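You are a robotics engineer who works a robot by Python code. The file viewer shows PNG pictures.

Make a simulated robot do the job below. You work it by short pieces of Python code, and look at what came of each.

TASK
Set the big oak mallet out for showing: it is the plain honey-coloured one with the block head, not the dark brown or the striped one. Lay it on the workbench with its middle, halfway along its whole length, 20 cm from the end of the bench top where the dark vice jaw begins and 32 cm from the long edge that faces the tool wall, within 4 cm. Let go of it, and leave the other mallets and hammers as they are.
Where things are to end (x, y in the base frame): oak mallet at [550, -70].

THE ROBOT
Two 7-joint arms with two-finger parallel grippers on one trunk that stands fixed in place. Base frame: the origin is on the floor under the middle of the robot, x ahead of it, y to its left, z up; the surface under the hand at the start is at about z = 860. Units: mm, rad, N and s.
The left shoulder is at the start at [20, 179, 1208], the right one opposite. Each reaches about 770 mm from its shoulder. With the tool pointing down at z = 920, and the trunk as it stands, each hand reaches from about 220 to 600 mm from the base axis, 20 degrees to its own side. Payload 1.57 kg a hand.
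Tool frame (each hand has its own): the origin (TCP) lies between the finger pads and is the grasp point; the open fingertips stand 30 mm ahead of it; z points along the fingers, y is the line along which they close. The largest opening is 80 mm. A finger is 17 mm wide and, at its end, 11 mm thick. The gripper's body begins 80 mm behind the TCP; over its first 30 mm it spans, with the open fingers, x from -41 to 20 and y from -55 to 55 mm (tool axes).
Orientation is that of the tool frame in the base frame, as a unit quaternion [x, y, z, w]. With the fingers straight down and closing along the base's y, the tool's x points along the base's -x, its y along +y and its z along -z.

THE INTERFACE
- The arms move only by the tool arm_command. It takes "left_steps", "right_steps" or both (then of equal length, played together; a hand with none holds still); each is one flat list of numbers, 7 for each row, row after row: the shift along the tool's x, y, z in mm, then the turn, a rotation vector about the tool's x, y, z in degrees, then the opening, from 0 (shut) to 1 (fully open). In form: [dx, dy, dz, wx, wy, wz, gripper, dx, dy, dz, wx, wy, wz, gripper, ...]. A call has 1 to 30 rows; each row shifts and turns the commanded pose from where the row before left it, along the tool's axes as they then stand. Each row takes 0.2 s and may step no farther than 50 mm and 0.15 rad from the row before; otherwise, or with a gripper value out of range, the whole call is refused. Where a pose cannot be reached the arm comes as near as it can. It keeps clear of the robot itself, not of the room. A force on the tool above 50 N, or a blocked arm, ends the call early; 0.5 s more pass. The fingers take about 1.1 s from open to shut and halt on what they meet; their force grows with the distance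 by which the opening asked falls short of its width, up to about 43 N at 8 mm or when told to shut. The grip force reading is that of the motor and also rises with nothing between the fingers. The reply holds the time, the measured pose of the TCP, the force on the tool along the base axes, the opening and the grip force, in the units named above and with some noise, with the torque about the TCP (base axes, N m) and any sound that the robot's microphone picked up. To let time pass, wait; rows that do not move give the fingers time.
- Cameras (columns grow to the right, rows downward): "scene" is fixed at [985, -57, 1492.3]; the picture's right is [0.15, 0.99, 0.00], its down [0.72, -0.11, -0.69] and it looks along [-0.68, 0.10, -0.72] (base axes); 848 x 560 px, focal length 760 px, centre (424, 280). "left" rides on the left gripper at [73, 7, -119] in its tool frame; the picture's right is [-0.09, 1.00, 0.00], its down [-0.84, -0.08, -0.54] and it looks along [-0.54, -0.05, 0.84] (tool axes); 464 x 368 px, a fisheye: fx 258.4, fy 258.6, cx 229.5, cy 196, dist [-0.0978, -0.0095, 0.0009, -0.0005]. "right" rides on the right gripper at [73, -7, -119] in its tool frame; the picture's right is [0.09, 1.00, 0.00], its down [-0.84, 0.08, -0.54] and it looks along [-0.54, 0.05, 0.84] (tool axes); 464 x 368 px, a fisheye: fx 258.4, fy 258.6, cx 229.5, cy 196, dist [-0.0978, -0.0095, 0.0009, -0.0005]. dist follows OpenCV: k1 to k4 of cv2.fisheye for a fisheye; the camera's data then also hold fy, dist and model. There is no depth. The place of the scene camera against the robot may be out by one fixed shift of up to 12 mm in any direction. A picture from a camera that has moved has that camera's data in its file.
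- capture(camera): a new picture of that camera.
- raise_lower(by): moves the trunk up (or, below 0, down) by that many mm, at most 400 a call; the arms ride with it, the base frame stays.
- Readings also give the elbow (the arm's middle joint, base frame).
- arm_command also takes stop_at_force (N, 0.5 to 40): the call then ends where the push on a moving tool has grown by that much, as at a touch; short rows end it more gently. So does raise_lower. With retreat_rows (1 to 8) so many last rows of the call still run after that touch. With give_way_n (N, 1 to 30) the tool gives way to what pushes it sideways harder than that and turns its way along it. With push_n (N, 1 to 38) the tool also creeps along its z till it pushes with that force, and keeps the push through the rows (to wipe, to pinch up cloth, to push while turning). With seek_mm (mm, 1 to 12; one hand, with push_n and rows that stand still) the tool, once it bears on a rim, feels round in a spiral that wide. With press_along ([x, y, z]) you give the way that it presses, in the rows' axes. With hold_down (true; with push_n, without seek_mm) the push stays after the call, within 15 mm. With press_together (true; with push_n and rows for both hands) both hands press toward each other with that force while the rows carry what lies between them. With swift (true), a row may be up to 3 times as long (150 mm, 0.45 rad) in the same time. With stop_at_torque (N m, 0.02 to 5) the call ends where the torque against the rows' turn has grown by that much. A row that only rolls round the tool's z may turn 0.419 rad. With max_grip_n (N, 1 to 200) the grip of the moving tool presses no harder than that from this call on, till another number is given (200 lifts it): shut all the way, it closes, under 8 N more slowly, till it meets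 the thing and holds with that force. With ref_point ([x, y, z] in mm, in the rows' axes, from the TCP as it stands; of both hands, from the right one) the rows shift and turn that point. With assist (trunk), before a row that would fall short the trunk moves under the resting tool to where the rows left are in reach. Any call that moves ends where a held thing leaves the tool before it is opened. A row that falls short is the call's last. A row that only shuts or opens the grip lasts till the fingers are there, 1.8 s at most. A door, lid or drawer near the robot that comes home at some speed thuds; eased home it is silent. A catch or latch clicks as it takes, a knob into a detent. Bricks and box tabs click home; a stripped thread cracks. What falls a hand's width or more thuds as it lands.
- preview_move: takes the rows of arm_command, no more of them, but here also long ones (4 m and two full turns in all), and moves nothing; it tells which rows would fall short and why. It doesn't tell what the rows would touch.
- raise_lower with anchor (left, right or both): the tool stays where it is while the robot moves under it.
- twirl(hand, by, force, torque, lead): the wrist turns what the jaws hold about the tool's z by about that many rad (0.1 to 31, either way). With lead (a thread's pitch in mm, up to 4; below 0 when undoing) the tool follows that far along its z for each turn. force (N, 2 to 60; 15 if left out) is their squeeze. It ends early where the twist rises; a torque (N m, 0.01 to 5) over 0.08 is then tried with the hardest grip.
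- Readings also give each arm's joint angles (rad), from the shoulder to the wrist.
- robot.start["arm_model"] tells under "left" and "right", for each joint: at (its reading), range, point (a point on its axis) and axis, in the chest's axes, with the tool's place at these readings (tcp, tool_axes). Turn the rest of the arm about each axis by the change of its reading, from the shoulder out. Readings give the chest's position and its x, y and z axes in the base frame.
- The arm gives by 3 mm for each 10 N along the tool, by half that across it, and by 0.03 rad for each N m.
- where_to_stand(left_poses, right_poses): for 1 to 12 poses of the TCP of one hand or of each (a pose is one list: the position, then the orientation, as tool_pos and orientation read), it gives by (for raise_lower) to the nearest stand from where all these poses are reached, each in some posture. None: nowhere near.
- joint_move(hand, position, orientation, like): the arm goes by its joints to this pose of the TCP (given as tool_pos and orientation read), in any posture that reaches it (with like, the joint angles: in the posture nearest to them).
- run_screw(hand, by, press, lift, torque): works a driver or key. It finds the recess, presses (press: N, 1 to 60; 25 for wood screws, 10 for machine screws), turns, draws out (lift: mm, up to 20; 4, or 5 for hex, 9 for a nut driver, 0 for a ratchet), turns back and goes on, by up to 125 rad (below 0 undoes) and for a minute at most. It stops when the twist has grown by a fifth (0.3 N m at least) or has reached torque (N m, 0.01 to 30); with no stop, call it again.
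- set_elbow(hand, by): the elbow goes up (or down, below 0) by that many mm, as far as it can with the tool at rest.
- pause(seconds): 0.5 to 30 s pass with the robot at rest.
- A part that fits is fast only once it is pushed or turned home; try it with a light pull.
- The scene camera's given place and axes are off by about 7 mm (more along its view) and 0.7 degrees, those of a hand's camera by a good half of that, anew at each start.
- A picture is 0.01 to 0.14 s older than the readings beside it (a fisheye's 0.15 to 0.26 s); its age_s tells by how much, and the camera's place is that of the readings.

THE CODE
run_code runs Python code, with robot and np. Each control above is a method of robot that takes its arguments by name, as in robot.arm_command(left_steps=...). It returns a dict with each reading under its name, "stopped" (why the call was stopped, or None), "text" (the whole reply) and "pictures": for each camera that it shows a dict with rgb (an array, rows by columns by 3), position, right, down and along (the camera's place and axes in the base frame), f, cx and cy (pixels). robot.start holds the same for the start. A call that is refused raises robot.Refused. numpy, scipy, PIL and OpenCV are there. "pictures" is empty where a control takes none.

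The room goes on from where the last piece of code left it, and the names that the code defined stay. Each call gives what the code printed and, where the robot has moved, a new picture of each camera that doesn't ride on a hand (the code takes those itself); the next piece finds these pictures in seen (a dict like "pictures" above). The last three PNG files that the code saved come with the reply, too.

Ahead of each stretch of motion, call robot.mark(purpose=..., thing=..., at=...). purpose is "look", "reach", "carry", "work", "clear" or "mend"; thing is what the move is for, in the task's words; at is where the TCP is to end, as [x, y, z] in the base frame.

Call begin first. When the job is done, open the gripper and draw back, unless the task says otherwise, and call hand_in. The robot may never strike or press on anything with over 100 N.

Request:
begin()

```text
The code runs in /workdir/runs/start0.
t: 0.0
left_tool_pos: [428.8, 248.1, 1149.5]
left_orientation: [0.0, 1.0, 0.0, 0.0]
left_ft_force: [0.0, -0.2, -0.2]
left_moment: [-0.02, 0.01, -0.01]
left_opening: 80.0
left_finger_force: 0.1
left_joint angles: [1.695, 0.864, -1.227, 1.543, 1.648, -2.011, 0.71]
left_elbow: [224.7, 385.6, 1243.6]
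right_tool_pos: [426.2, -181.6, 1145.6]
right_orientation: [0.0, 1.0, 0.0, 0.0]
right_ft_force: [-0.3, 0.6, -0.4]
right_moment: [0.02, 0.03, 0.03]
right_opening: 80.1
right_finger_force: 0.0
right_joint angles: [1.656, 0.733, -1.187, 1.6, -1.485, 2.011, -2.241]
right_elbow: [247.4, -356.2, 1242.1]
trunk travel left (down, up): [-261.0, 309.0]
chest position: [0.7, -0.1, 1209.5]
chest axes: [[1.0, 0.0, 0.0], [0.0, 1.0, 0.0], [0.0, 0.0, 1.0]]
at 0 s; pictures: scene
```

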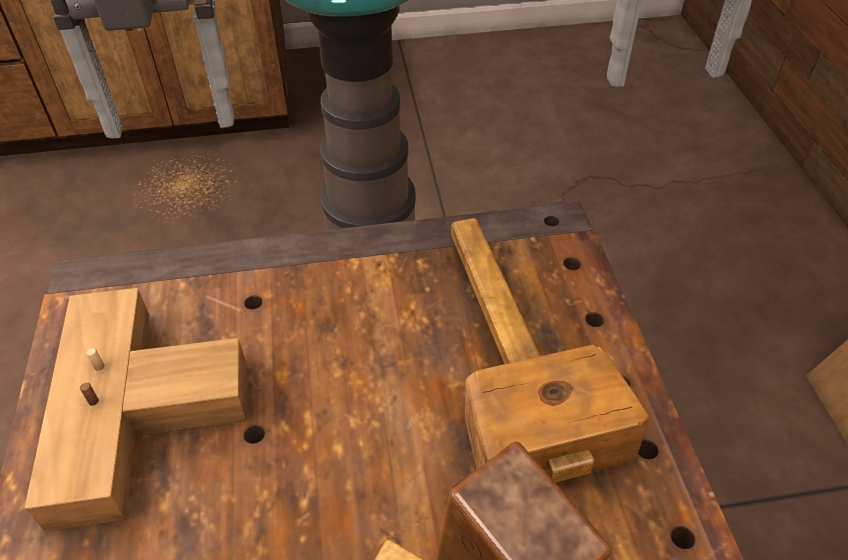

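```python
from PIL import Image
print(robot.start.keys())
print(robot.start['text'])
for c in ['scene','left','right']:
    r=robot.capture(camera=c)
    p=r['pictures'][c]
    print(c,{k:v for k,v in p.items() if k!='rgb'})
    globals()['P0_'+c]=p
    im=Image.fromarray(p['rgb']); im=im.resize((im.width*2,im.height*2),Image.LANCZOS); im.save(c+'0.png')
print(robot.start['arm_model'])
```

```text
dict_keys(['stopped', 'text', 't', 'left_tool_pos', 'left_orientation', 'left_ft_force', 'left_moment', 'left_opening', 'left_finger_force', 'left_joint angles', 'left_elbow', 'right_tool_pos', 'right_orientation', 'right_ft_force', 'right_moment', 'right_opening', 'right_finger_force', 'right_joint angles', 'right_elbow', 'trunk travel left (down, up)', 'chest position', 'chest axes', 'pictures', 'arm_model'])
t: 0.0
left_tool_pos: [428.8, 248.1, 1149.5]
left_orientation: [0.0, 1.0, 0.0, 0.0]
left_ft_force: [0.0, -0.2, -0.2]
left_moment: [-0.02, 0.01, -0.01]
left_opening: 80.0
left_finger_force: 0.1
left_joint angles: [1.695, 0.864, -1.227, 1.543, 1.648, -2.011, 0.71]
left_elbow: [224.7, 385.6, 1243.6]
right_tool_pos: [426.2, -181.6, 1145.6]
right_orientation: [0.0, 1.0, 0.0, 0.0]
right_ft_force: [-0.3, 0.6, -0.4]
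right_moment: [0.02, 0.03, 0.03]
right_opening: 80.1
right_finger_force: 0.0
right_joint angles: [1.656, 0.733, -1.187, 1.6, -1.485, 2.011, -2.241]
right_elbow: [247.4, -356.2, 1242.1]
trunk travel left (down, up): [-261.0, 309.0]
chest position: [0.7, -0.1, 1209.5]
chest axes: [[1.0, 0.0, 0.0], [0.0, 1.0, 0.0], [0.0, 0.0, 1.0]]
scene {'position': array([ 985. ,  -57. , 1492.3]), 'right': array([0.1466, 0.9892, 0.    ]), 'down': array([ 0.7163, -0.1062, -0.6896]), 'along': array([-0.6822,  0.1011, -0.7242]), 'f': 759.6, 'cx': 424.0, 'cy': 280.0, 'age_s': 0.076}
left {'position': array([ 354.9,  253.5, 1269.3]), 'right': array([9.150e-02, 9.958e-01, 7.000e-04]), 'down': array([ 0.8367, -0.0773,  0.5422]), 'along': array([ 0.54  , -0.049 , -0.8402]), 'f': 258.4, 'cx': 229.5, 'cy': 196.0, 'fy': 258.6, 'dist': array([-0.0978, -0.0095,  0.0009, -0.0005]), 'model': 'fisheye', 'age_s': 0.182}
right {'position': array([ 352. , -189.9, 1263. ]), 'right': array([-9.280e-02,  9.957e-01, -8.000e-04]), 'down': array([0.8368, 0.0784, 0.5418]), 'along': array([ 0.5396,  0.0496, -0.8404]), 'f': 258.4, 'cx': 229.5, 'cy': 196.0, 'fy': 258.6, 'dist': array([-0.0978, -0.0095,  0.0009, -0.0005]), 'model': 'fisheye', 'age_s': 0.216}
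{'left': {'at': [1.69524, 0.86446, -1.22714, 1.54287, 1.64672, -2.0101, 0.70965], 'range': [[-1.15192, 2.96706], [-0.40143, 2.56563], [-2.56563, 2.56563], [0.03491, 2.51327], [-2.86234, 2.86234], [-2.00713, 2.00713], [-3.00197, 3.00197]], 'point': [[20.0, 113.2, 0.0], [20.0, 179.2, 0.0], [76.3, 245.7, 7.0], [226.5, 383.4, 35.4], [303.2, 354.7, 74.0], [428.8, 247.0, 151.7], [428.8, 247.0, 96.7]], 'axis': [[0.0, -1.0, 0.0], [-0.1241, 0.0, 0.9923], [-0.6441, -0.7607, -0.0806], [0.3712, -0.2187, -0.9025], [-0.6866, 0.5897, -0.4253], [-0.6515, -0.7586, 0.0], [0.0, 0.0, 1.0]], 'slides': [False, False, False, False, False, False, False], 'tcp': [428.8, 247.0, -58.3], 'tool_axes': [[-1.0, -0.0001, 0.0], [-0.0001, 1.0, 0.0], [0.0, 0.0, -1.0]]}, 'right': {'at': [1.65684, 0.73286, -1.1863, 1.60117, -1.4858, 2.00992, -2.24153], 'range': [[-1.15192, 2.96706], [-0.40143, 2.56563], [-2.56563, 2.56563], [0.03491, 2.51327], [-2.86234, 2.86234], [-2.00713, 2.00713], [-3.00197, 3.00197]], 'point': [[20.0, -113.2, 0.0], [20.0, -179.2, 0.0], [84.7, -237.7, 5.6], [252.2, -354.5, 30.7], [322.1, -311.9, 69.4], [425.0, -182.3, 147.1], [425.0, -182.3, 92.1]], 'axis': [[0.0, -1.0, 0.0], [0.0859, 0.0, -0.9963], [0.7405, -0.6691, 0.0638], [-0.3297, -0.2788, 0.902], [0.5629, 0.7089, 0.4249], [-0.7832, 0.6218, 0.0001], [-0.0003, -0.0002, -1.0]], 'slides': [False, False, False, False, False, False, False], 'tcp': [424.9, -182.4, -62.9], 'tool_axes': [[-1.0, 0.0003, 0.0003], [0.0003, 1.0, -0.0002], [-0.0003, -0.0002, -1.0]]}}
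at 0 s; pictures: scene0.png, left0.png, right0.png
```

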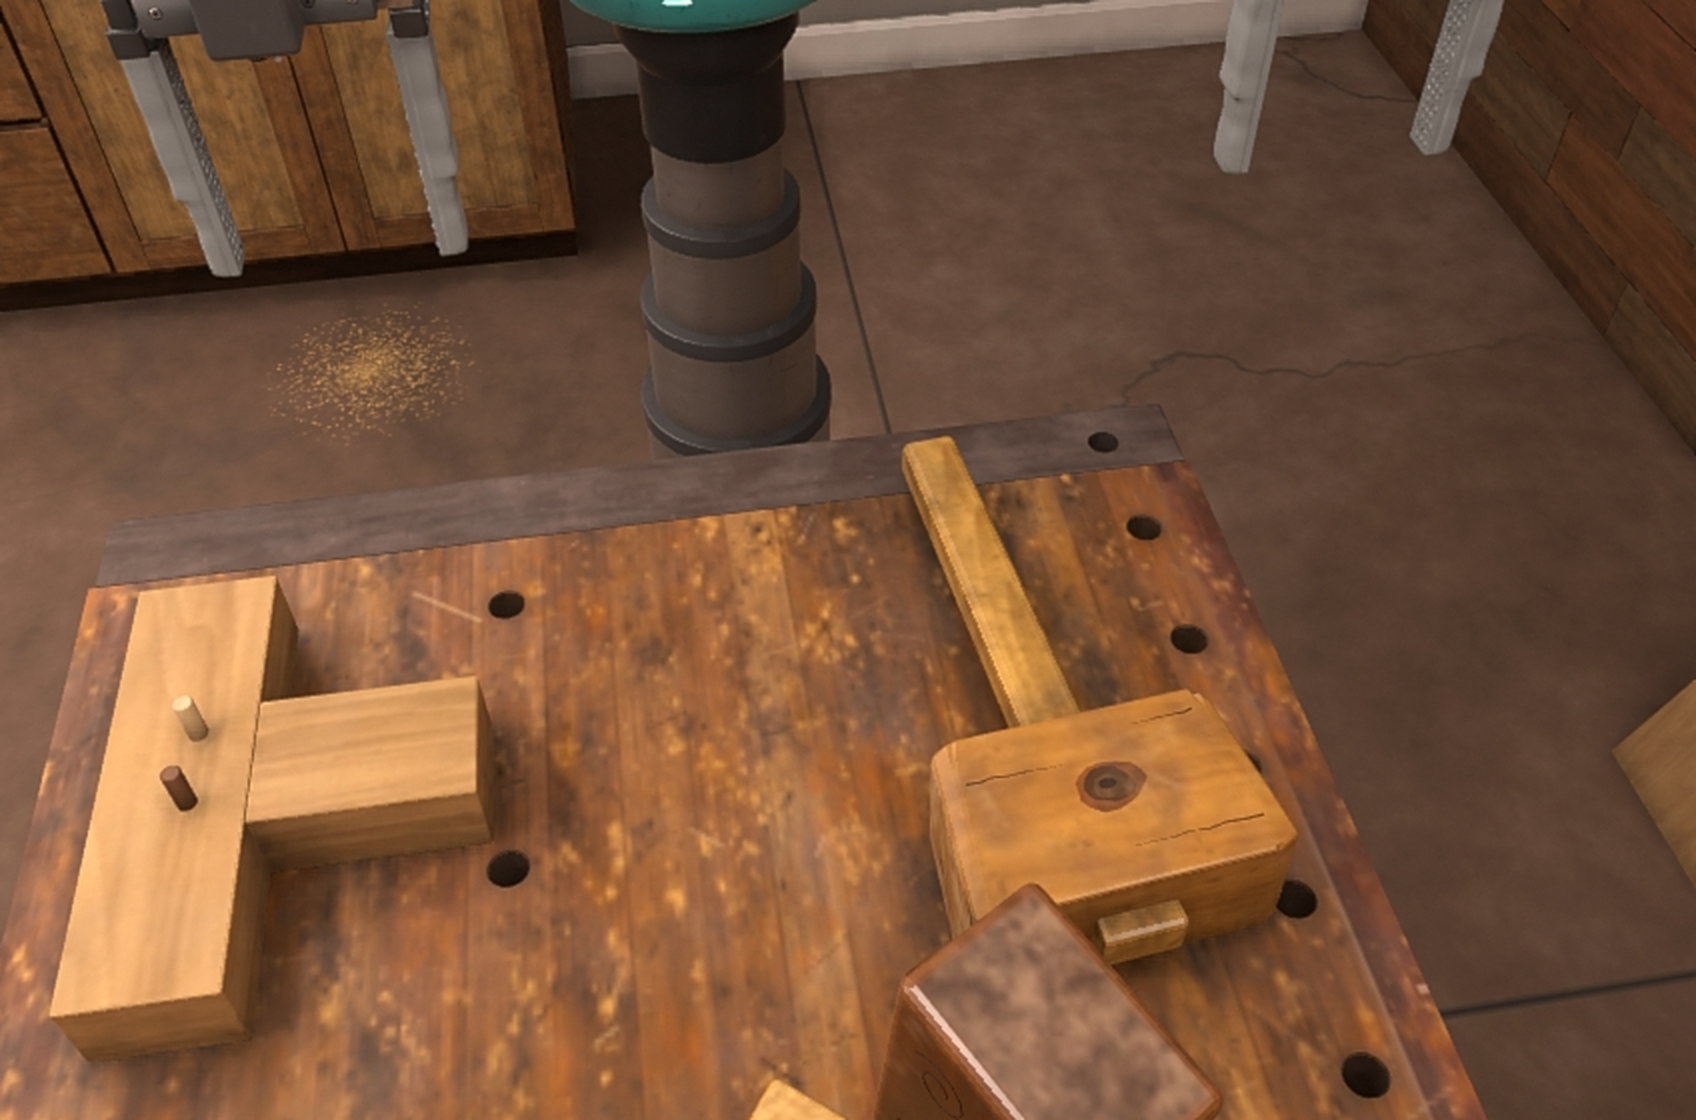

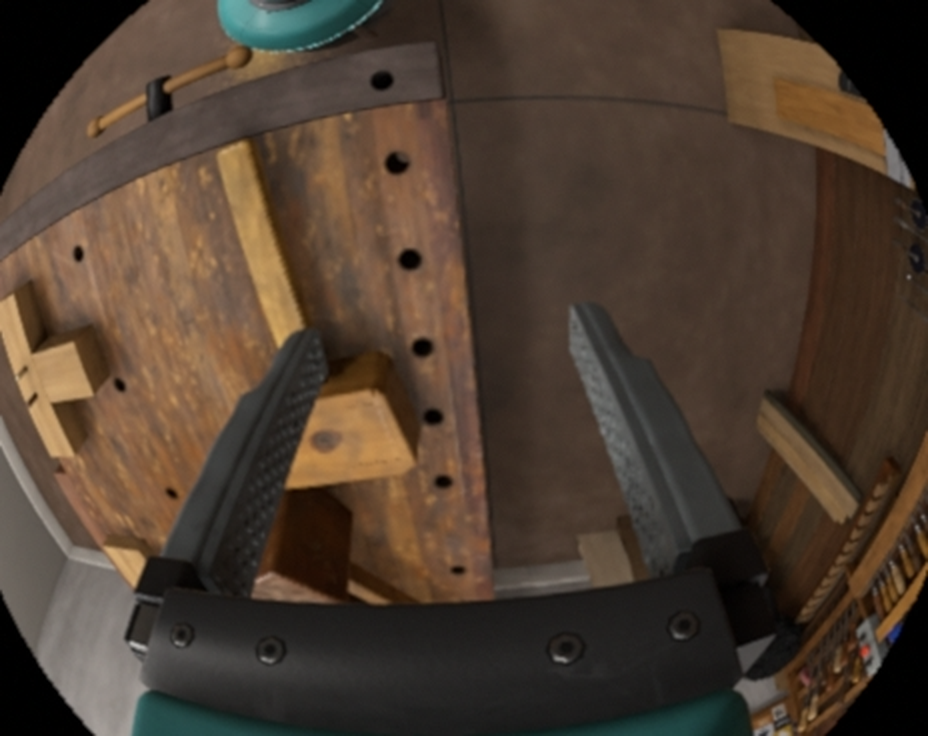

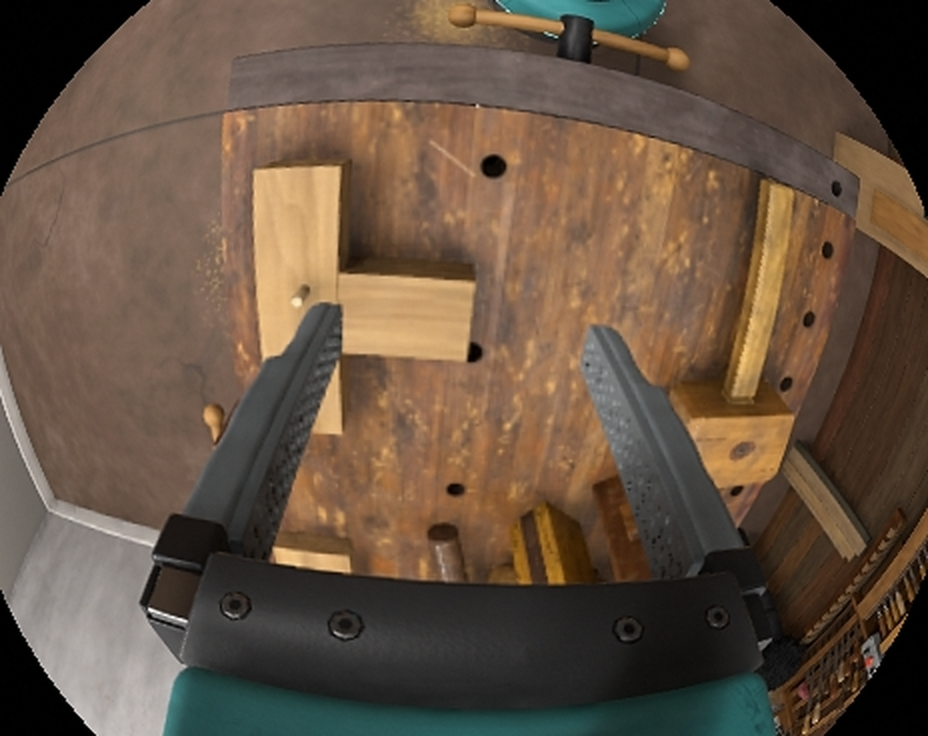

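```python
import cv2
def ray(p,u,v):
    if p.get('model')=='fisheye':
        K=np.array([[p['f'],0,p['cx']],[0,p['fy'],p['cy']],[0,0,1.]])
        xy=cv2.fisheye.undistortPoints(np.array([[[u,v]]],float),K,np.array(p['dist'],float))[0,0]
    else: xy=[(u-p['cx'])/p['f'],(v-p['cy'])/p['f']]
    d=p['right']*xy[0]+p['down']*xy[1]+p['along']
    return np.array(p['position']),d/np.linalg.norm(d)
def onz(p,u,v,z):
    o,d=ray(p,u,v); return o+d*(z-o[2])/d[2]
def proj(p,X):
    X=np.array(X,float)-p['position']; c=np.array([X@p['right'],X@p['down'],X@p['along']])
    if p.get('model')=='fisheye':
        r=np.hypot(c[0],c[1]); th=np.arctan2(r,c[2]); k=p['dist']
        td=th*(1+k[0]*th**2+k[1]*th**4+k[2]*th**6+k[3]*th**8)
        return np.array([p['cx']+p['f']*td*c[0]/r,p['cy']+p['fy']*td*c[1]/r])
    return np.array([p['cx']+p['f']*c[0]/c[2],p['cy']+p['f']*c[1]/c[2]])
def tri(obs):
    A=np.zeros((3,3));b=np.zeros(3);rs=[]
    for p,u,v in obs:
        o,d=ray(p,u,v);M=np.eye(3)-np.outer(d,d);A+=M;b+=M@o;rs.append((o,M))
    X=np.linalg.solve(A,b)
    return X.round(1),[round(float(np.linalg.norm(M@(X-o))),1) for o,M in rs]
S,L,R=P0_scene,P0_left,P0_right
h=lambda p,u,v:(p,u/2-.25,v/2-.25)
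print('hole jaw',tri([h(S,1102,441),h(L,381,80),h(R,836,188)]))
print('hole1',tri([h(S,1143,527),h(L,397,162),h(R,827,250)]))
print('hole2',tri([h(S,1189,638),h(L,409,259),h(R,809,320)]))
print('holeR1',tri([h(S,506,604),h(L,78,254),h(R,493,166)]))
print('holeR2',tri([h(S,507,868),h(L,119,384),h(R,474,353)]))
print('corner L',tri([h(S,1186,461),h(L,445,99),h(R,856,216)]))
print('corner R',tri([h(S,90,589),h(R,223,111)]))
print('knot',tri([h(S,1108,783),h(L,325,439),h(R,742,450)]))
print('handle end',tri([h(S,927,441),h(L,233,147),h(R,778,184)]))
def crop(p,box,s,name):
    im=Image.fromarray(p['rgb']).crop(box); im=im.resize((im.width*s,im.height*s),Image.BICUBIC); im.save(name)
crop(S,(420,200,700,560),4,'a.png')
crop(L,(80,50,260,320),5,'b.png')
crop(R,(280,70,440,310),5,'c.png')
```

```text
hole jaw (array([324. , 195.4, 866.9]), [4.6, 0.7, 5.0])
hole1 (array([397. , 200.4, 864.7]), [4.4, 0.5, 4.7])
hole2 (array([481.3, 201. , 864.4]), [4.3, 0.6, 4.0])
holeR1 (array([ 399.9, -161.2,  866.4]), [1.1, 0.3, 1.3])
holeR2 (array([ 567.6, -160. ,  863.4]), [2.2, 2.1, 2.9])
corner L (array([345.1, 242.7, 863.5]), [4.3, 2.7, 4.2])
corner R (array([ 349.6, -392.7,  860. ]), [2.6, 2.6])
knot (array([609. , 114.5, 928.9]), [2.2, 1.2, 2.3])
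handle end (array([351.7,  80.4, 905.7]), [5.1, 2.4, 4.9])
at 0 s; pictures: a.png, b.png, c.png
```

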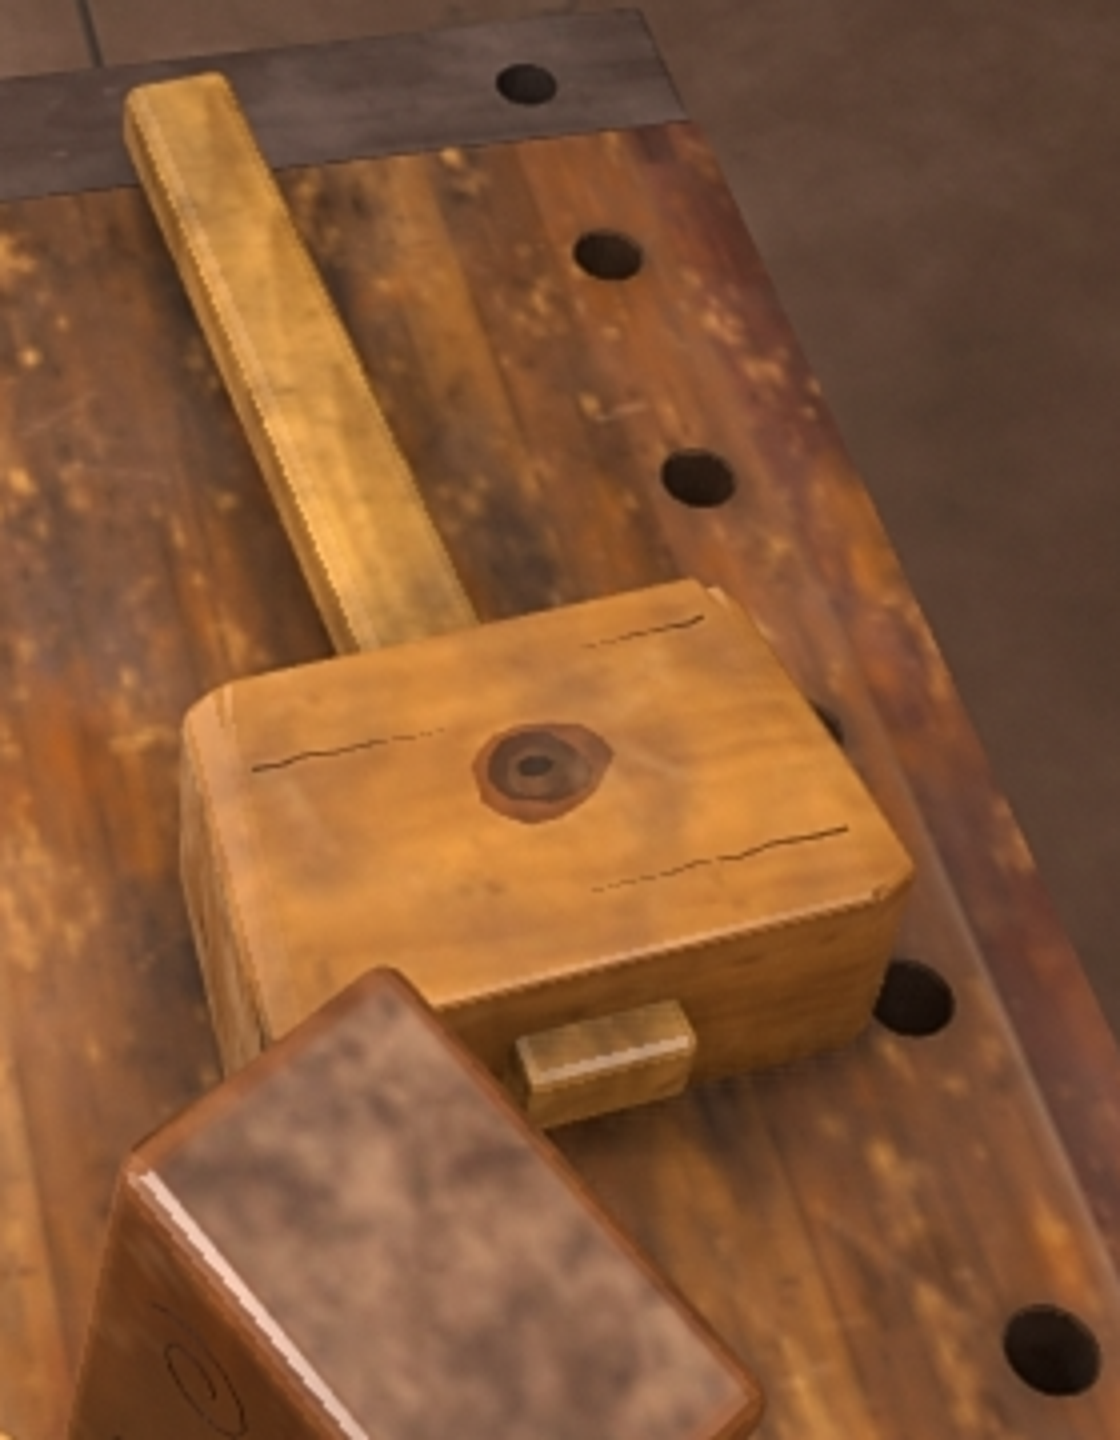

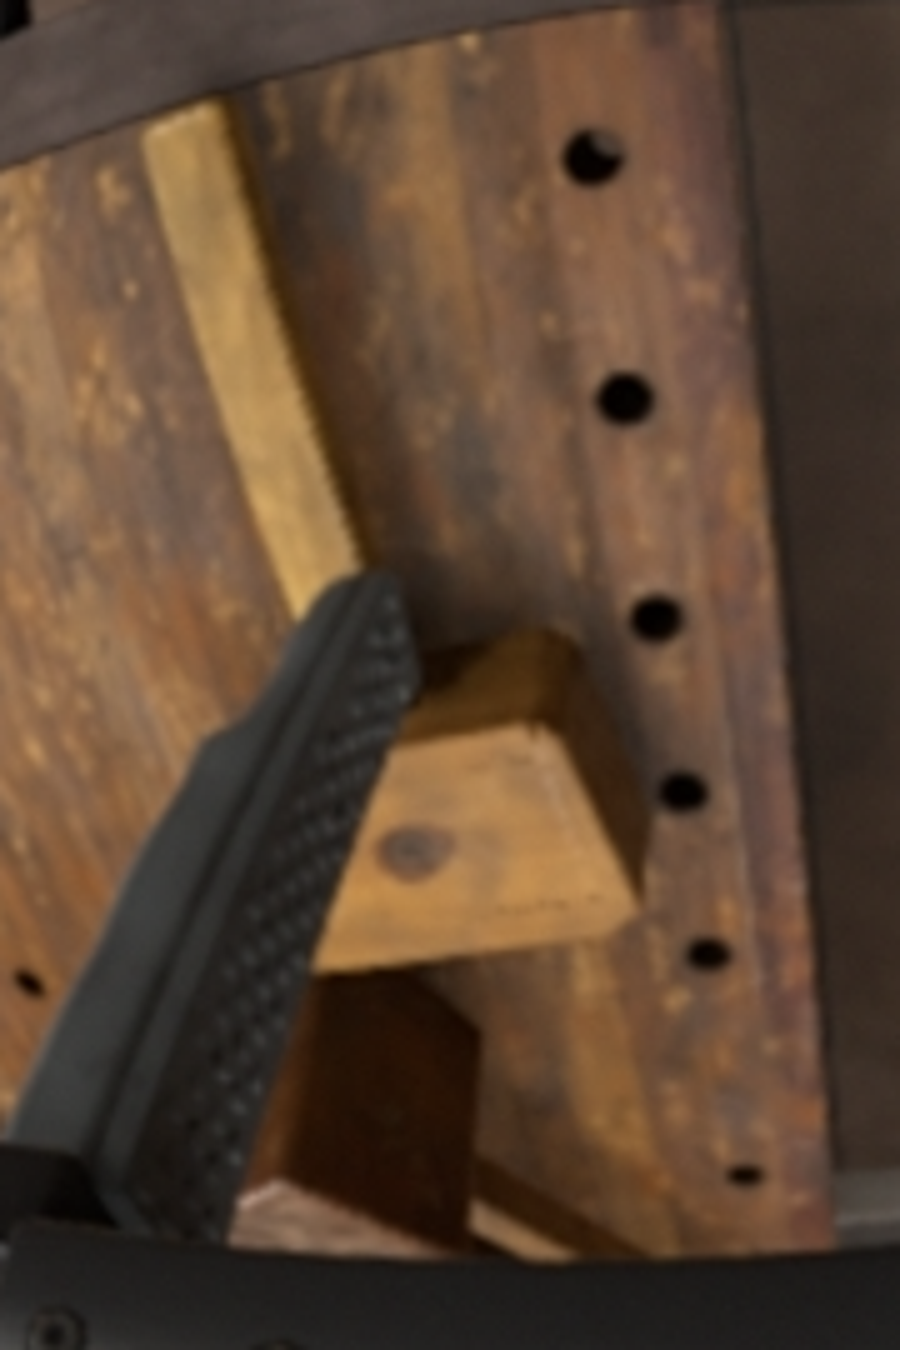

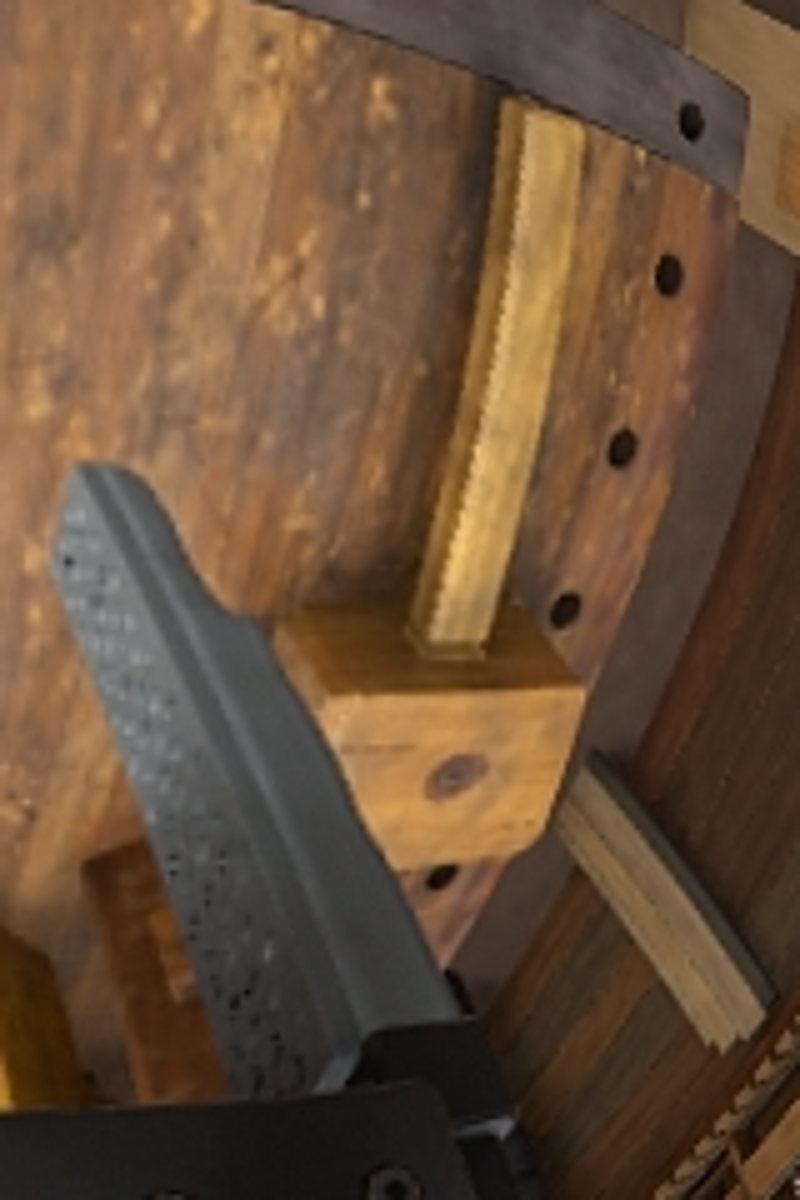

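```python
a=lambda u,v:(S,420+(u+.5)/4-.5,200+(v+.5)/4-.5)
b=lambda u,v:(L,80+(u+.5)/5-.5,50+(v+.5)/5-.5)
c=lambda u,v:(R,280+(u+.5)/5-.5,70+(v+.5)/5-.5)
print('knot',tri([a(533,766),b(405,851),c(456,775)]))
print('head near-left top',tri([a(715,585),b(548,728),c(583,688)]))
print('head far-left top',tri([a(908,875),b(636,912),c(540,845)]))
print('head near-right top',tri([a(205,697),c(325,697)]))
for n,q in dict(nl=a(700,580),nl2=a(730,597),nr=a(222,685),nr2=a(186,720),fl=a(912,870),fl2=a(880,895),fm=a(440,1005),fr=a(265,1035)).items(): print(n,onz(*q,928).round(1))
for n,q in dict(e1=a(130,92),e2=a(222,72),h1=a(357,650),h2=a(478,620),t1=a(530,1075),t2=a(692,1035),t3=a(518,1038),t4=a(675,1000)).items(): print(n,onz(*q,905).round(1))
for n,q in dict(e1=b(145,135),e2=b(215,103),h1=b(297,620),h2=b(355,570)).items(): print('L',n,onz(*q,905).round(1))
for n,q in dict(e1=c(525,105),e2=c(585,125),h1=c(428,642),h2=c(488,645)).items(): print('R',n,onz(*q,905).round(1))
print('dark top corner',tri([a(380,968),b(275,1182)]))
print('dark bottom',onz(*c(82,865),860).round(1),onz(*b(410,972),860).round(1),onz(*b(478,1030),860).round(1))
print('striped',tri([h(S,776,1080),h(R,544,503)]), onz(*h(R,512,525),860),onz(*h(R,580,525),860))
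print('hammer',onz(*h(R,442,527),860),onz(*h(R,442,527),900))
print('T',tri([h(S,476,677),h(R,474,280)]),tri([h(S,477,792),h(R,468,360)]))
crop(R,(180,220,380,310),5,'c.png')
```

```text
knot (array([608.6, 113. , 930.2]), [2.6, 2.2, 2.4])
head near-left top (array([565.2, 169.7, 927. ]), [3.5, 2.0, 4.1])
head far-left top (array([646.8, 188. , 926.6]), [2.2, 1.1, 1.3])
head near-right top (array([577.7,  42.5, 924. ]), [5.4, 5.4])
nl [560.9 169.5 928. ]
nl2 [566.9 175.  928. ]
nr [574.6  51.4 928. ]
nr2 [583.2  41.4 928. ]
fl [646.1 191.1 928. ]
fl2 [651.2 182.  928. ]
fm [663.7  80.8 928. ]
fr [665.3  42.8 928. ]
e1 [346.4  70.4 905. ]
e2 [341.8  98.2 905. ]
h1 [552.4  90.2 905. ]
h2 [547.8 121.4 905. ]
t1 [670.2 101.5 905. ]
t2 [665.9 139.  905. ]
t3 [661.1 101.3 905. ]
t4 [657.  137.9 905. ]
L e1 [354.9  67.4 905. ]
L e2 [351.5  93.5 905. ]
L h1 [530.5  84.9 905. ]
L h2 [514.9 110.4 905. ]
R e1 [353.8  65.1 905. ]
R e2 [351.5  94.8 905. ]
R h1 [562.3  87.8 905. ]
R h2 [560.9 119.4 905. ]
dark top corner (array([ 700.2,   50.5, 1009.5]), [1.6, 1.6])
dark bottom [718.8  -8.6 860. ] [732.2  65.2 860. ] [770.9  88.5 860. ]
striped (array([712. , -57.9, 895.5]), [12.1, 12.1]) [786.6243506  -88.70112062 860.        ] [783.51018099  -6.42915616 860.        ]
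hammer [ 796.79411866 -169.11041944  860.        ] [ 752.64581904 -171.17390138  900.        ]
T (array([ 483.2, -168.7,  904.7]), [1.5, 1.5]) (array([ 552.1, -166.6,  903.2]), [1.9, 1.9])
at 0 s; pictures: c.png
```

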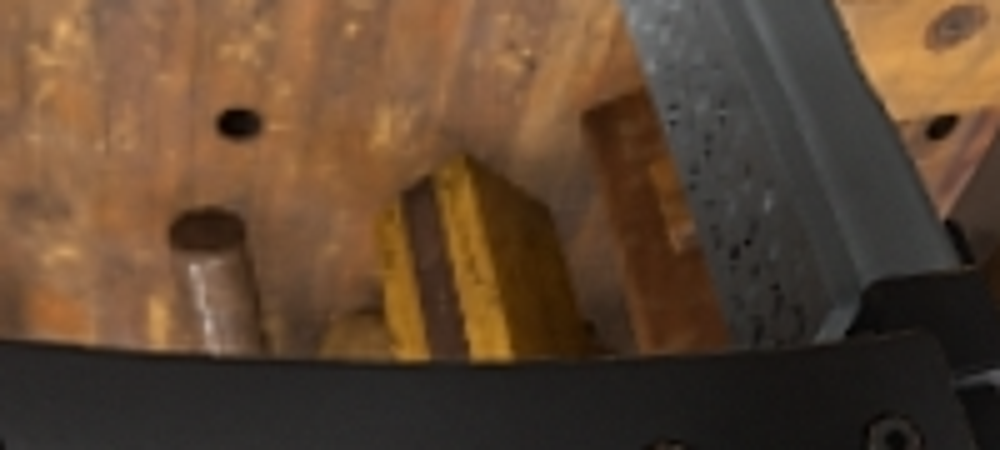

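```python
from scipy.spatial.transform import Rotation as Ro, Slerp
d=lambda u,v:(R,180+(u+.5)/5-.5,220+(v+.5)/5-.5)
print('striped base',[onz(*d(*q),860).round() for q in [(375,220),(465,155),(550,205)]])
for z in (960,980,1000): print(z,onz(*h(S,776,1080),z).round())
print('dark top',[onz(*a(*q),1009).round() for q in [(380,968),(125,1165),(762,1395)]])
R0=Ro.from_quat([0,1,0,0])
def ori(yaw,tilt): return Ro.from_euler('z',yaw,degrees=True)*Ro.from_euler('y',-tilt,degrees=True)*R0
def rows_from(p,r,poses):
    out=[]
    for P,Q,g in poses:
        out+=list(r.inv().apply(np.array(P)-p))+list((r.inv()*Q).as_rotvec(degrees=True))+[g]
        p,r=np.array(P,float),Q
    return [float(x) for x in out]
print(ori(7,25).as_matrix().round(2))
for hand in ('left','right'):
  for t in (15,20,25,30):
    p=np.array(robot.start[hand+'_tool_pos'])
    poses=[([520,101,985],ori(7,t),1),([546,104,905],ori(7,t),1),([535,100,950],ori(7,t),1),([560,-70,950],ori(0,t),1),([578,-72,905],ori(0,t),1)]
    r=robot.preview_move(**{hand+'_steps':rows_from(p,R0,poses)})
    print(hand,t,r['text'])
```

```text
striped base [array([792., -91., 860.]), array([746., -57., 860.]), array([778.,  -8., 860.])]
960 [739. -47. 960.]
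980 [748. -48. 980.]
1000 [ 757.  -48. 1000.]
dark top [array([ 701.,   52., 1009.]), array([ 7.330e+02, -1.000e+00,  1.009e+03]), array([ 789.,   96., 1009.])]
[[-0.9  -0.12  0.42]
 [-0.11  0.99  0.05]
 [-0.42  0.   -0.91]]
left 15 left hand would fall short: row 5 (row 5: joint 2 at its end (1 is at the shoulder); short by 17.0 mm and 0.0 rad; the last pose is in reach with the trunk moved by -100.0 mm; with assist the robot looks for a place from which the rows are in reach)
left 20 every row is in reach
left 25 every row is in reach
left 30 every row is in reach
right 15 every row is in reach
right 20 every row is in reach
right 25 every row is in reach
right 30 every row is in reach
at 0 s; pictures: scene
```

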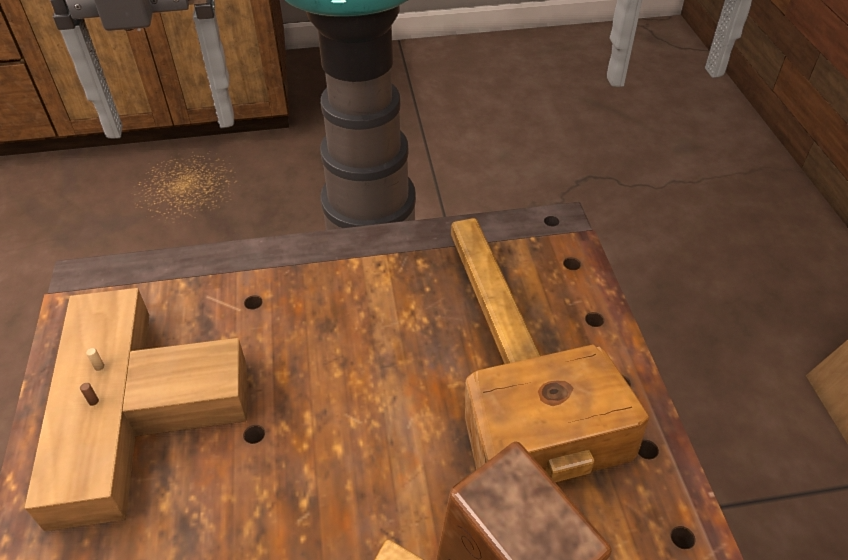

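```python
from scipy.interpolate import CubicSpline
def path(p0,r0,g0,pts,r1,g1,n):
    P=np.array([p0]+list(pts),float)
    s=np.r_[0,np.cumsum(np.linalg.norm(np.diff(P,axis=0),axis=1))]; s/=s[-1]
    cs=CubicSpline(s,P,bc_type='natural')
    sl=Slerp([0,1],Ro.concatenate([r0,r1]))
    out=[]
    for i in range(1,n+1):
        t=i/n; u=t*t*(3-2*t)
        out.append((cs(u),sl(u),g0+(g1-g0)*u))
    return out
def show(r):
    print(r['stopped'],{k:r[k] for k in r if k.startswith('right') or k in('t','chest position')})
    if 'sound' in r['text'] : print(r['text'])
Rg=ori(6.8,20)
G=np.array([545,103.5,905.])
pre=G-85*Rg.apply([0,0,1])
p0=np.array(robot.start['right_tool_pos'])
ps=path(p0,R0,1,[[478,10,1060],pre],Rg,0.8,14)
rows=rows_from(p0,R0,ps)
print(np.abs(np.array(rows).reshape(-1,7)).max(0), robot.preview_move(right_steps=rows)['text'])
robot.mark(purpose='reach',thing='oak mallet',at=[float(x) for x in pre])
r=robot.arm_command(right_steps=rows); show(r)
cp,cr=pre.copy(),Rg
print(pre,Rg.as_quat())
R1=robot.capture(camera='right')['pictures']['right']
crop(R1,(0,0,464,368),3,'r1.png')
```

```text
[ 8.24629156 30.61925449 21.18347123  0.12629407  2.12577095  0.71624924
  0.99708455] every row is in reach
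None {'t': 3.3, 'right_tool_pos': [512.9, 99.3, 983.7], 'right_orientation': [-0.061, 0.983, 0.008, 0.174], 'right_ft_force': [-0.3, 0.4, -0.8], 'right_moment': [-0.01, -0.03, 0.03], 'right_opening': 64.1, 'right_finger_force': 0.1, 'right_joint angles': [1.552, -0.024, -1.642, 1.136, -1.869, 1.332, -2.054], 'right_elbow': [312.3, -143.7, 1199.8], "right joints allow a turn about the tool's z of": [5.411, -0.873], 'chest position': [0.7, -0.1, 1209.3]}
[516.13279254 100.05779391 984.87387277] [-0.05840538  0.98307432  0.01029844  0.17334253]
at 3 s; pictures: scene, r1.png
```

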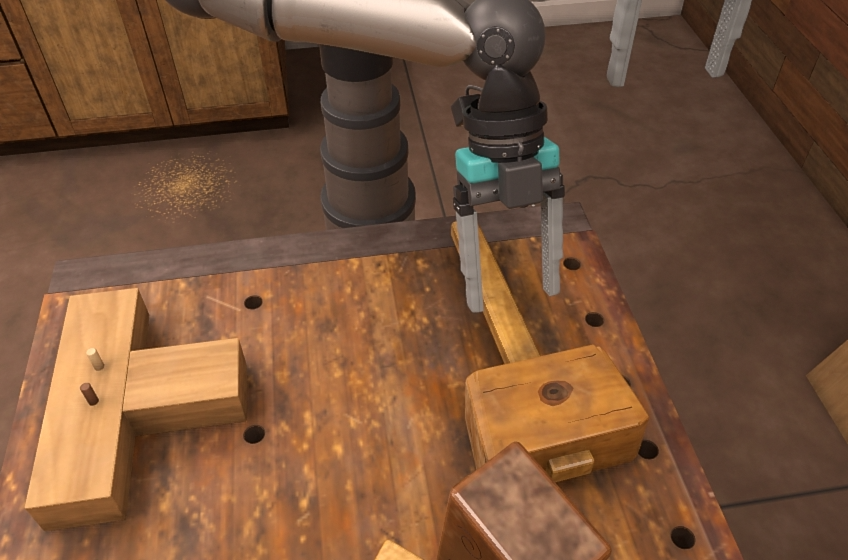

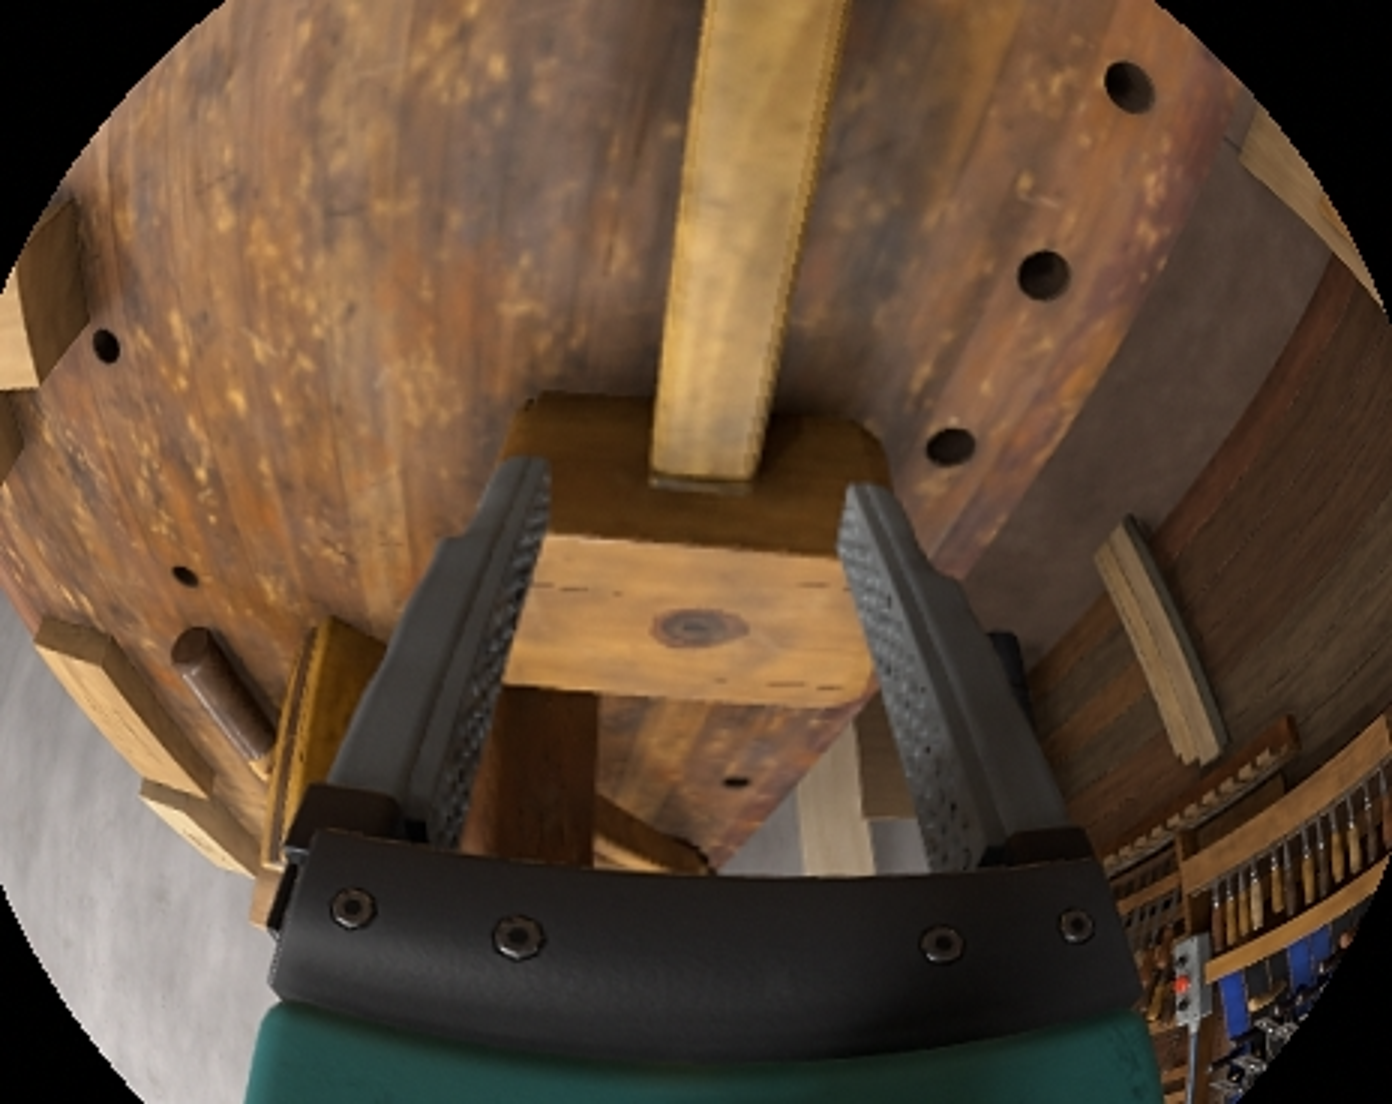

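```python
e=lambda u,v:(R1,(u+.5)/3-.5,(v+.5)/3-.5)
print('knot',tri([e(699,627),a(533,766),b(405,851),c(456,775)]),tri([e(699,627),c(456,775)]))
print('hole2',tri([e(1129,87),h(S,1189,638),h(L,409,259),h(R,809,320)]),tri([e(1129,87),h(R,809,320)]))
print('hole3',tri([e(1043,275),h(L,422,347),h(R,786,384)]))
print('holeR2',tri([e(106,346),h(S,507,868),h(R,474,353)]),tri([e(106,346),h(R,474,353)]))
print('neck',tri([e(653,472),c(425,642)]),tri([e(754,480),c(488,645)]))
for z in (900,905): print(z,[onz(*e(*q),z).round(1) for q in [(652,472),(756,480),(703,5),(845,5)]])
print('head top edge',[onz(*e(*q),927).round(1) for q in [(550,533),(700,546),(835,557),(600,692),(800,707)]])
print('head bottom edge',[onz(*e(*q),861).round(1) for q in [(542,392),(650,397),(780,413),(845,420)]])
print('striped base',tri([e(330,616),d(465,155)]),onz(*e(330,616),860))
print('dark',tri([e(598,700),b(478,1030)]))
print('bench edge',[onz(*e(*q),860).round(1) for q in [(1230,100),(1140,310),(990,540)]])
print(robot.capture(camera='scene')['text'])
```

```text
knot (array([608. , 115.2, 929.2]), [5.5, 0.7, 4.6, 3.0]) (array([615.6, 121.6, 920. ]), [1.7, 1.7])
hole2 (array([458.3, 201.5, 865.2]), [57.6, 17.7, 21.6, 24.1]) (array([423.3,  99. , 995.1]), [29.4, 29.4])
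hole3 (array([532.9, 199.4, 870. ]), [50.7, 25.5, 28.4])
holeR2 (array([ 569.5, -157.8,  858.7]), [3.8, 4.3, 1.0]) (array([ 571.6, -156.6,  855.6]), [1.1, 1.1])
neck (array([571. ,  96.4, 894.8]), [2.5, 2.5]) (array([567.2, 128.1, 896.2]), [1.1, 1.1])
900 [array([569.3,  96.7, 900. ]), array([564.9, 128.3, 900. ]), array([424.1,  80.5, 900. ]), array([414.9, 109.6, 900. ])]
905 [array([564.4,  96.1, 905. ]), array([560.2, 126.9, 905. ]), array([423.5,  80.5, 905. ]), array([414.6, 108.7, 905. ])]
head top edge [array([573.4,  69.6, 927. ]), array([568.7, 112.2, 927. ]), array([563.5, 151.2, 927. ]), array([660.3,  94.1, 927. ]), array([651.6, 170.2, 927. ])]
head bottom edge [array([576.8,  56.1, 861. ]), array([571.4,  93.5, 861. ]), array([567.5, 138.8, 861. ]), array([564.3, 162. , 861. ])]
striped base (array([750.8, -55.1, 856.7]), [1.4, 1.4]) [747.82155505 -53.07470455 860.        ]
dark (array([746.5,  98.2, 883.7]), [0.2, 0.2])
bench edge [array([375.6, 245.3, 860. ]), array([479.2, 248.4, 860. ]), array([608.9, 247.7, 860. ])]
taken
at 3 s; pictures: none, as the robot has not moved
```

```python
pm=np.array(r['right_tool_pos']); rm=Ro.from_quat(r['right_orientation'])
for sx in (8,0,-8):
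  for sy in (-32,32):
    X=pm+rm.apply([sx,sy,30]); print(sx,sy,X.round(1),((proj(R1,X)+.5)*3-.5).round(),proj(S,X).round(1))
print('hole1',tri([e(1129,87),h(S,1143,527),h(L,397,162),h(R,827,250)]),onz(*e(1129,87),860))
print('hole2',tri([e(1043,275),h(S,1189,638),h(L,409,259),h(R,809,320)]),onz(*e(1043,275),860))
crop(seen['scene'],(440,240,600,400),6,'a.png')
crop(R1,(150,110,320,240),6,'b.png')
```

```text
8 -32 [519.6  67.7 953. ] [541. 460.] [482.1 306.7]
8 32 [511.7 131.2 952.6] [841. 484.] [545.1 293.7]
0 -32 [527.1  68.7 955.7] [541. 494.] [484.8 310.5]
0 32 [519.2 132.2 955.3] [834. 517.] [548.4 297.3]
-8 -32 [534.5  69.6 958.4] [541. 526.] [487.6 314.4]
-8 32 [526.7 133.1 958.1] [828. 549.] [551.7 301. ]
hole1 (array([398.1, 200.6, 865.6]), [3.0, 4.3, 1.3, 5.1]) [400.63716879 205.52157664 860.        ]
hole2 (array([481.3, 201.3, 864.8]), [1.1, 3.9, 0.8, 4.4]) [483.39826386 205.44500876 860.        ]
at 3 s; pictures: a.png, b.png
```

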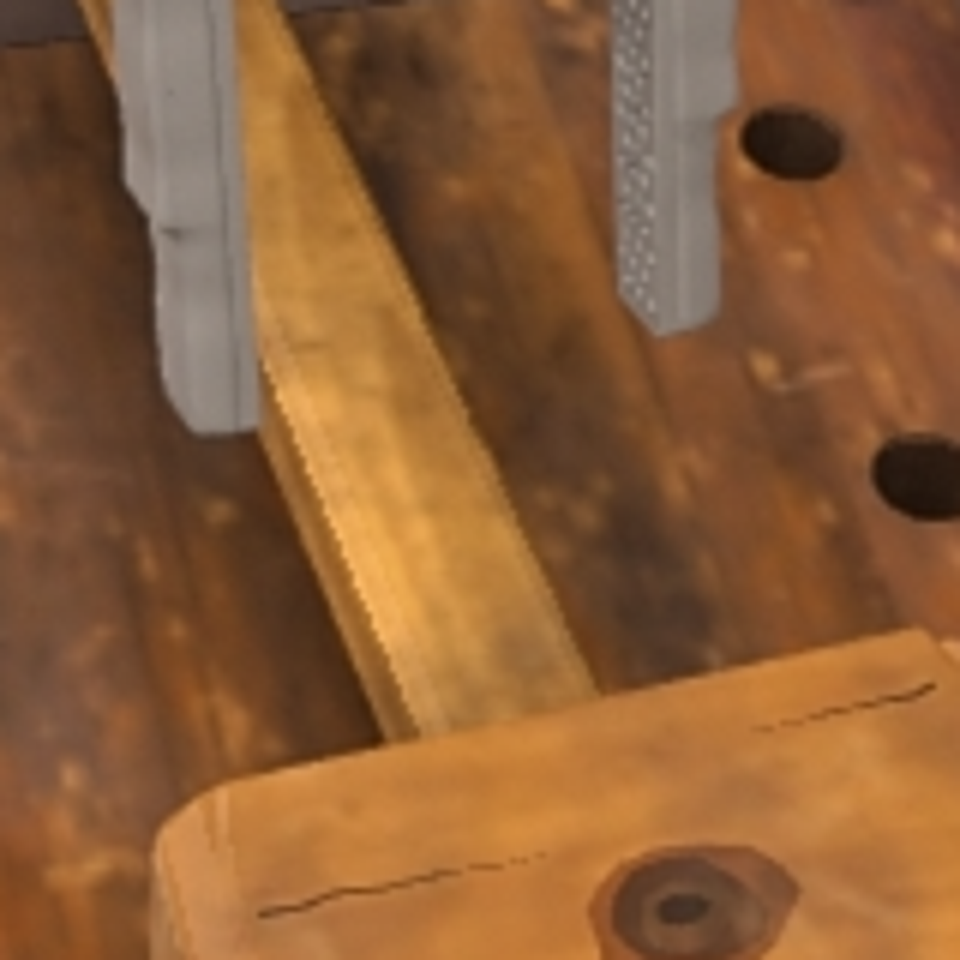

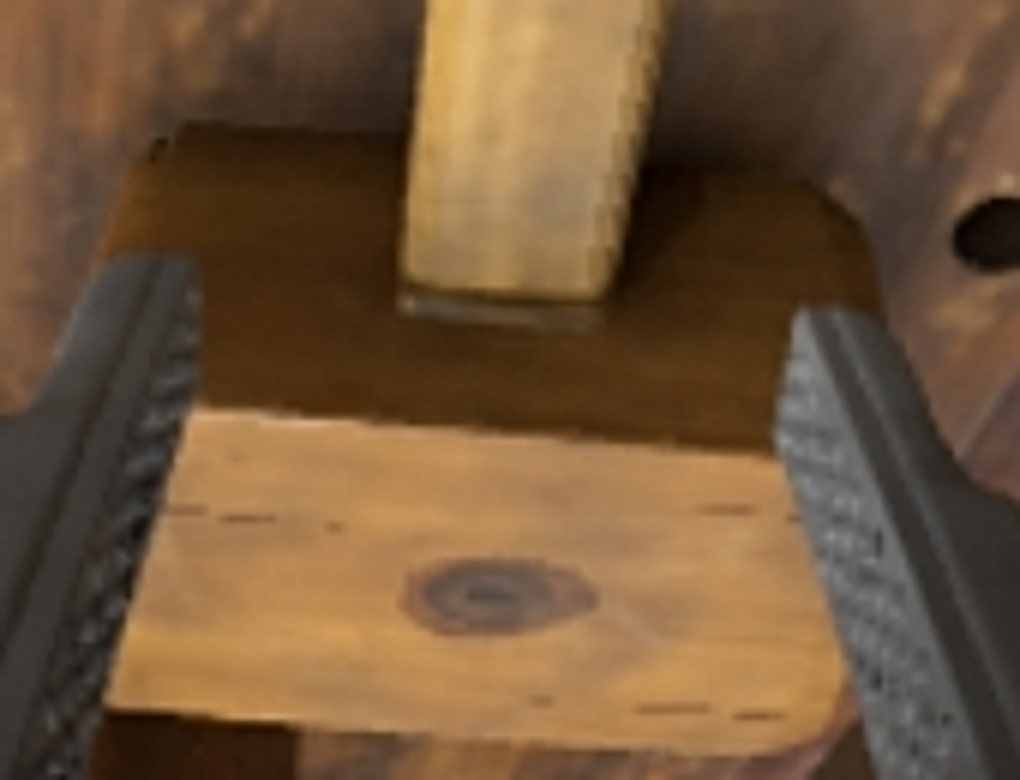

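```python
G=np.array([545,107.3,904.])
ps=path(pm,rm,0.8,[G],rm,0.7,7)
rows=rows_from(pm,rm,ps)
robot.mark(purpose='reach',thing='oak mallet',at=[float(x) for x in G])
r=robot.arm_command(right_steps=rows); show(r)
R2=robot.capture(camera='right')['pictures']['right']
crop(R2,(0,0,464,368),2,'r2.png')
if r['stopped'] is None and np.linalg.norm(r['right_ft_force'])<3 and np.linalg.norm(np.array(r['right_tool_pos'])-G)<4:
    r=robot.arm_command(right_steps=[0,0,0,0,0,0,0]); show(r)
    R3=robot.capture(camera='right')['pictures']['right']
    crop(R3,(0,0,464,368),2,'r3.png')
```

```text
None {'t': 5.2, 'right_tool_pos': [546.6, 107.1, 905.2], 'right_orientation': [-0.059, 0.983, 0.009, 0.172], 'right_ft_force': [-2.3, 0.0, 0.0], 'right_moment': [0.06, 0.05, -0.09], 'right_opening': 55.2, 'right_finger_force': 0.1, 'right_joint angles': [1.389, -0.199, -1.693, 0.709, -1.894, 1.152, -2.255], 'right_elbow': [296.0, -96.3, 1153.1], "right joints allow a turn about the tool's z of": [5.411, -0.698], 'chest position': [0.5, -0.2, 1209.3]}
None {'t': 6.2, 'right_tool_pos': [547.1, 106.8, 905.4], 'right_orientation': [-0.058, 0.983, 0.01, 0.172], 'right_ft_force': [0.0, 0.0, -0.1], 'right_mean force': [-0.32, 0.29, 0.1], 'right_moment': [0.0, 0.0, 0.02], 'right_opening': 0.0, 'right_finger_force': 33.8, 'right_joint angles': [1.391, -0.199, -1.693, 0.71, -1.895, 1.152, -2.255], 'right_elbow': [296.1, -95.4, 1153.1], "right joints allow a turn about the tool's z of": [5.411, -0.698], 'chest position': [0.7, -0.1, 1209.3]}
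at 6 s; pictures: scene, r2.png, r3.png
```

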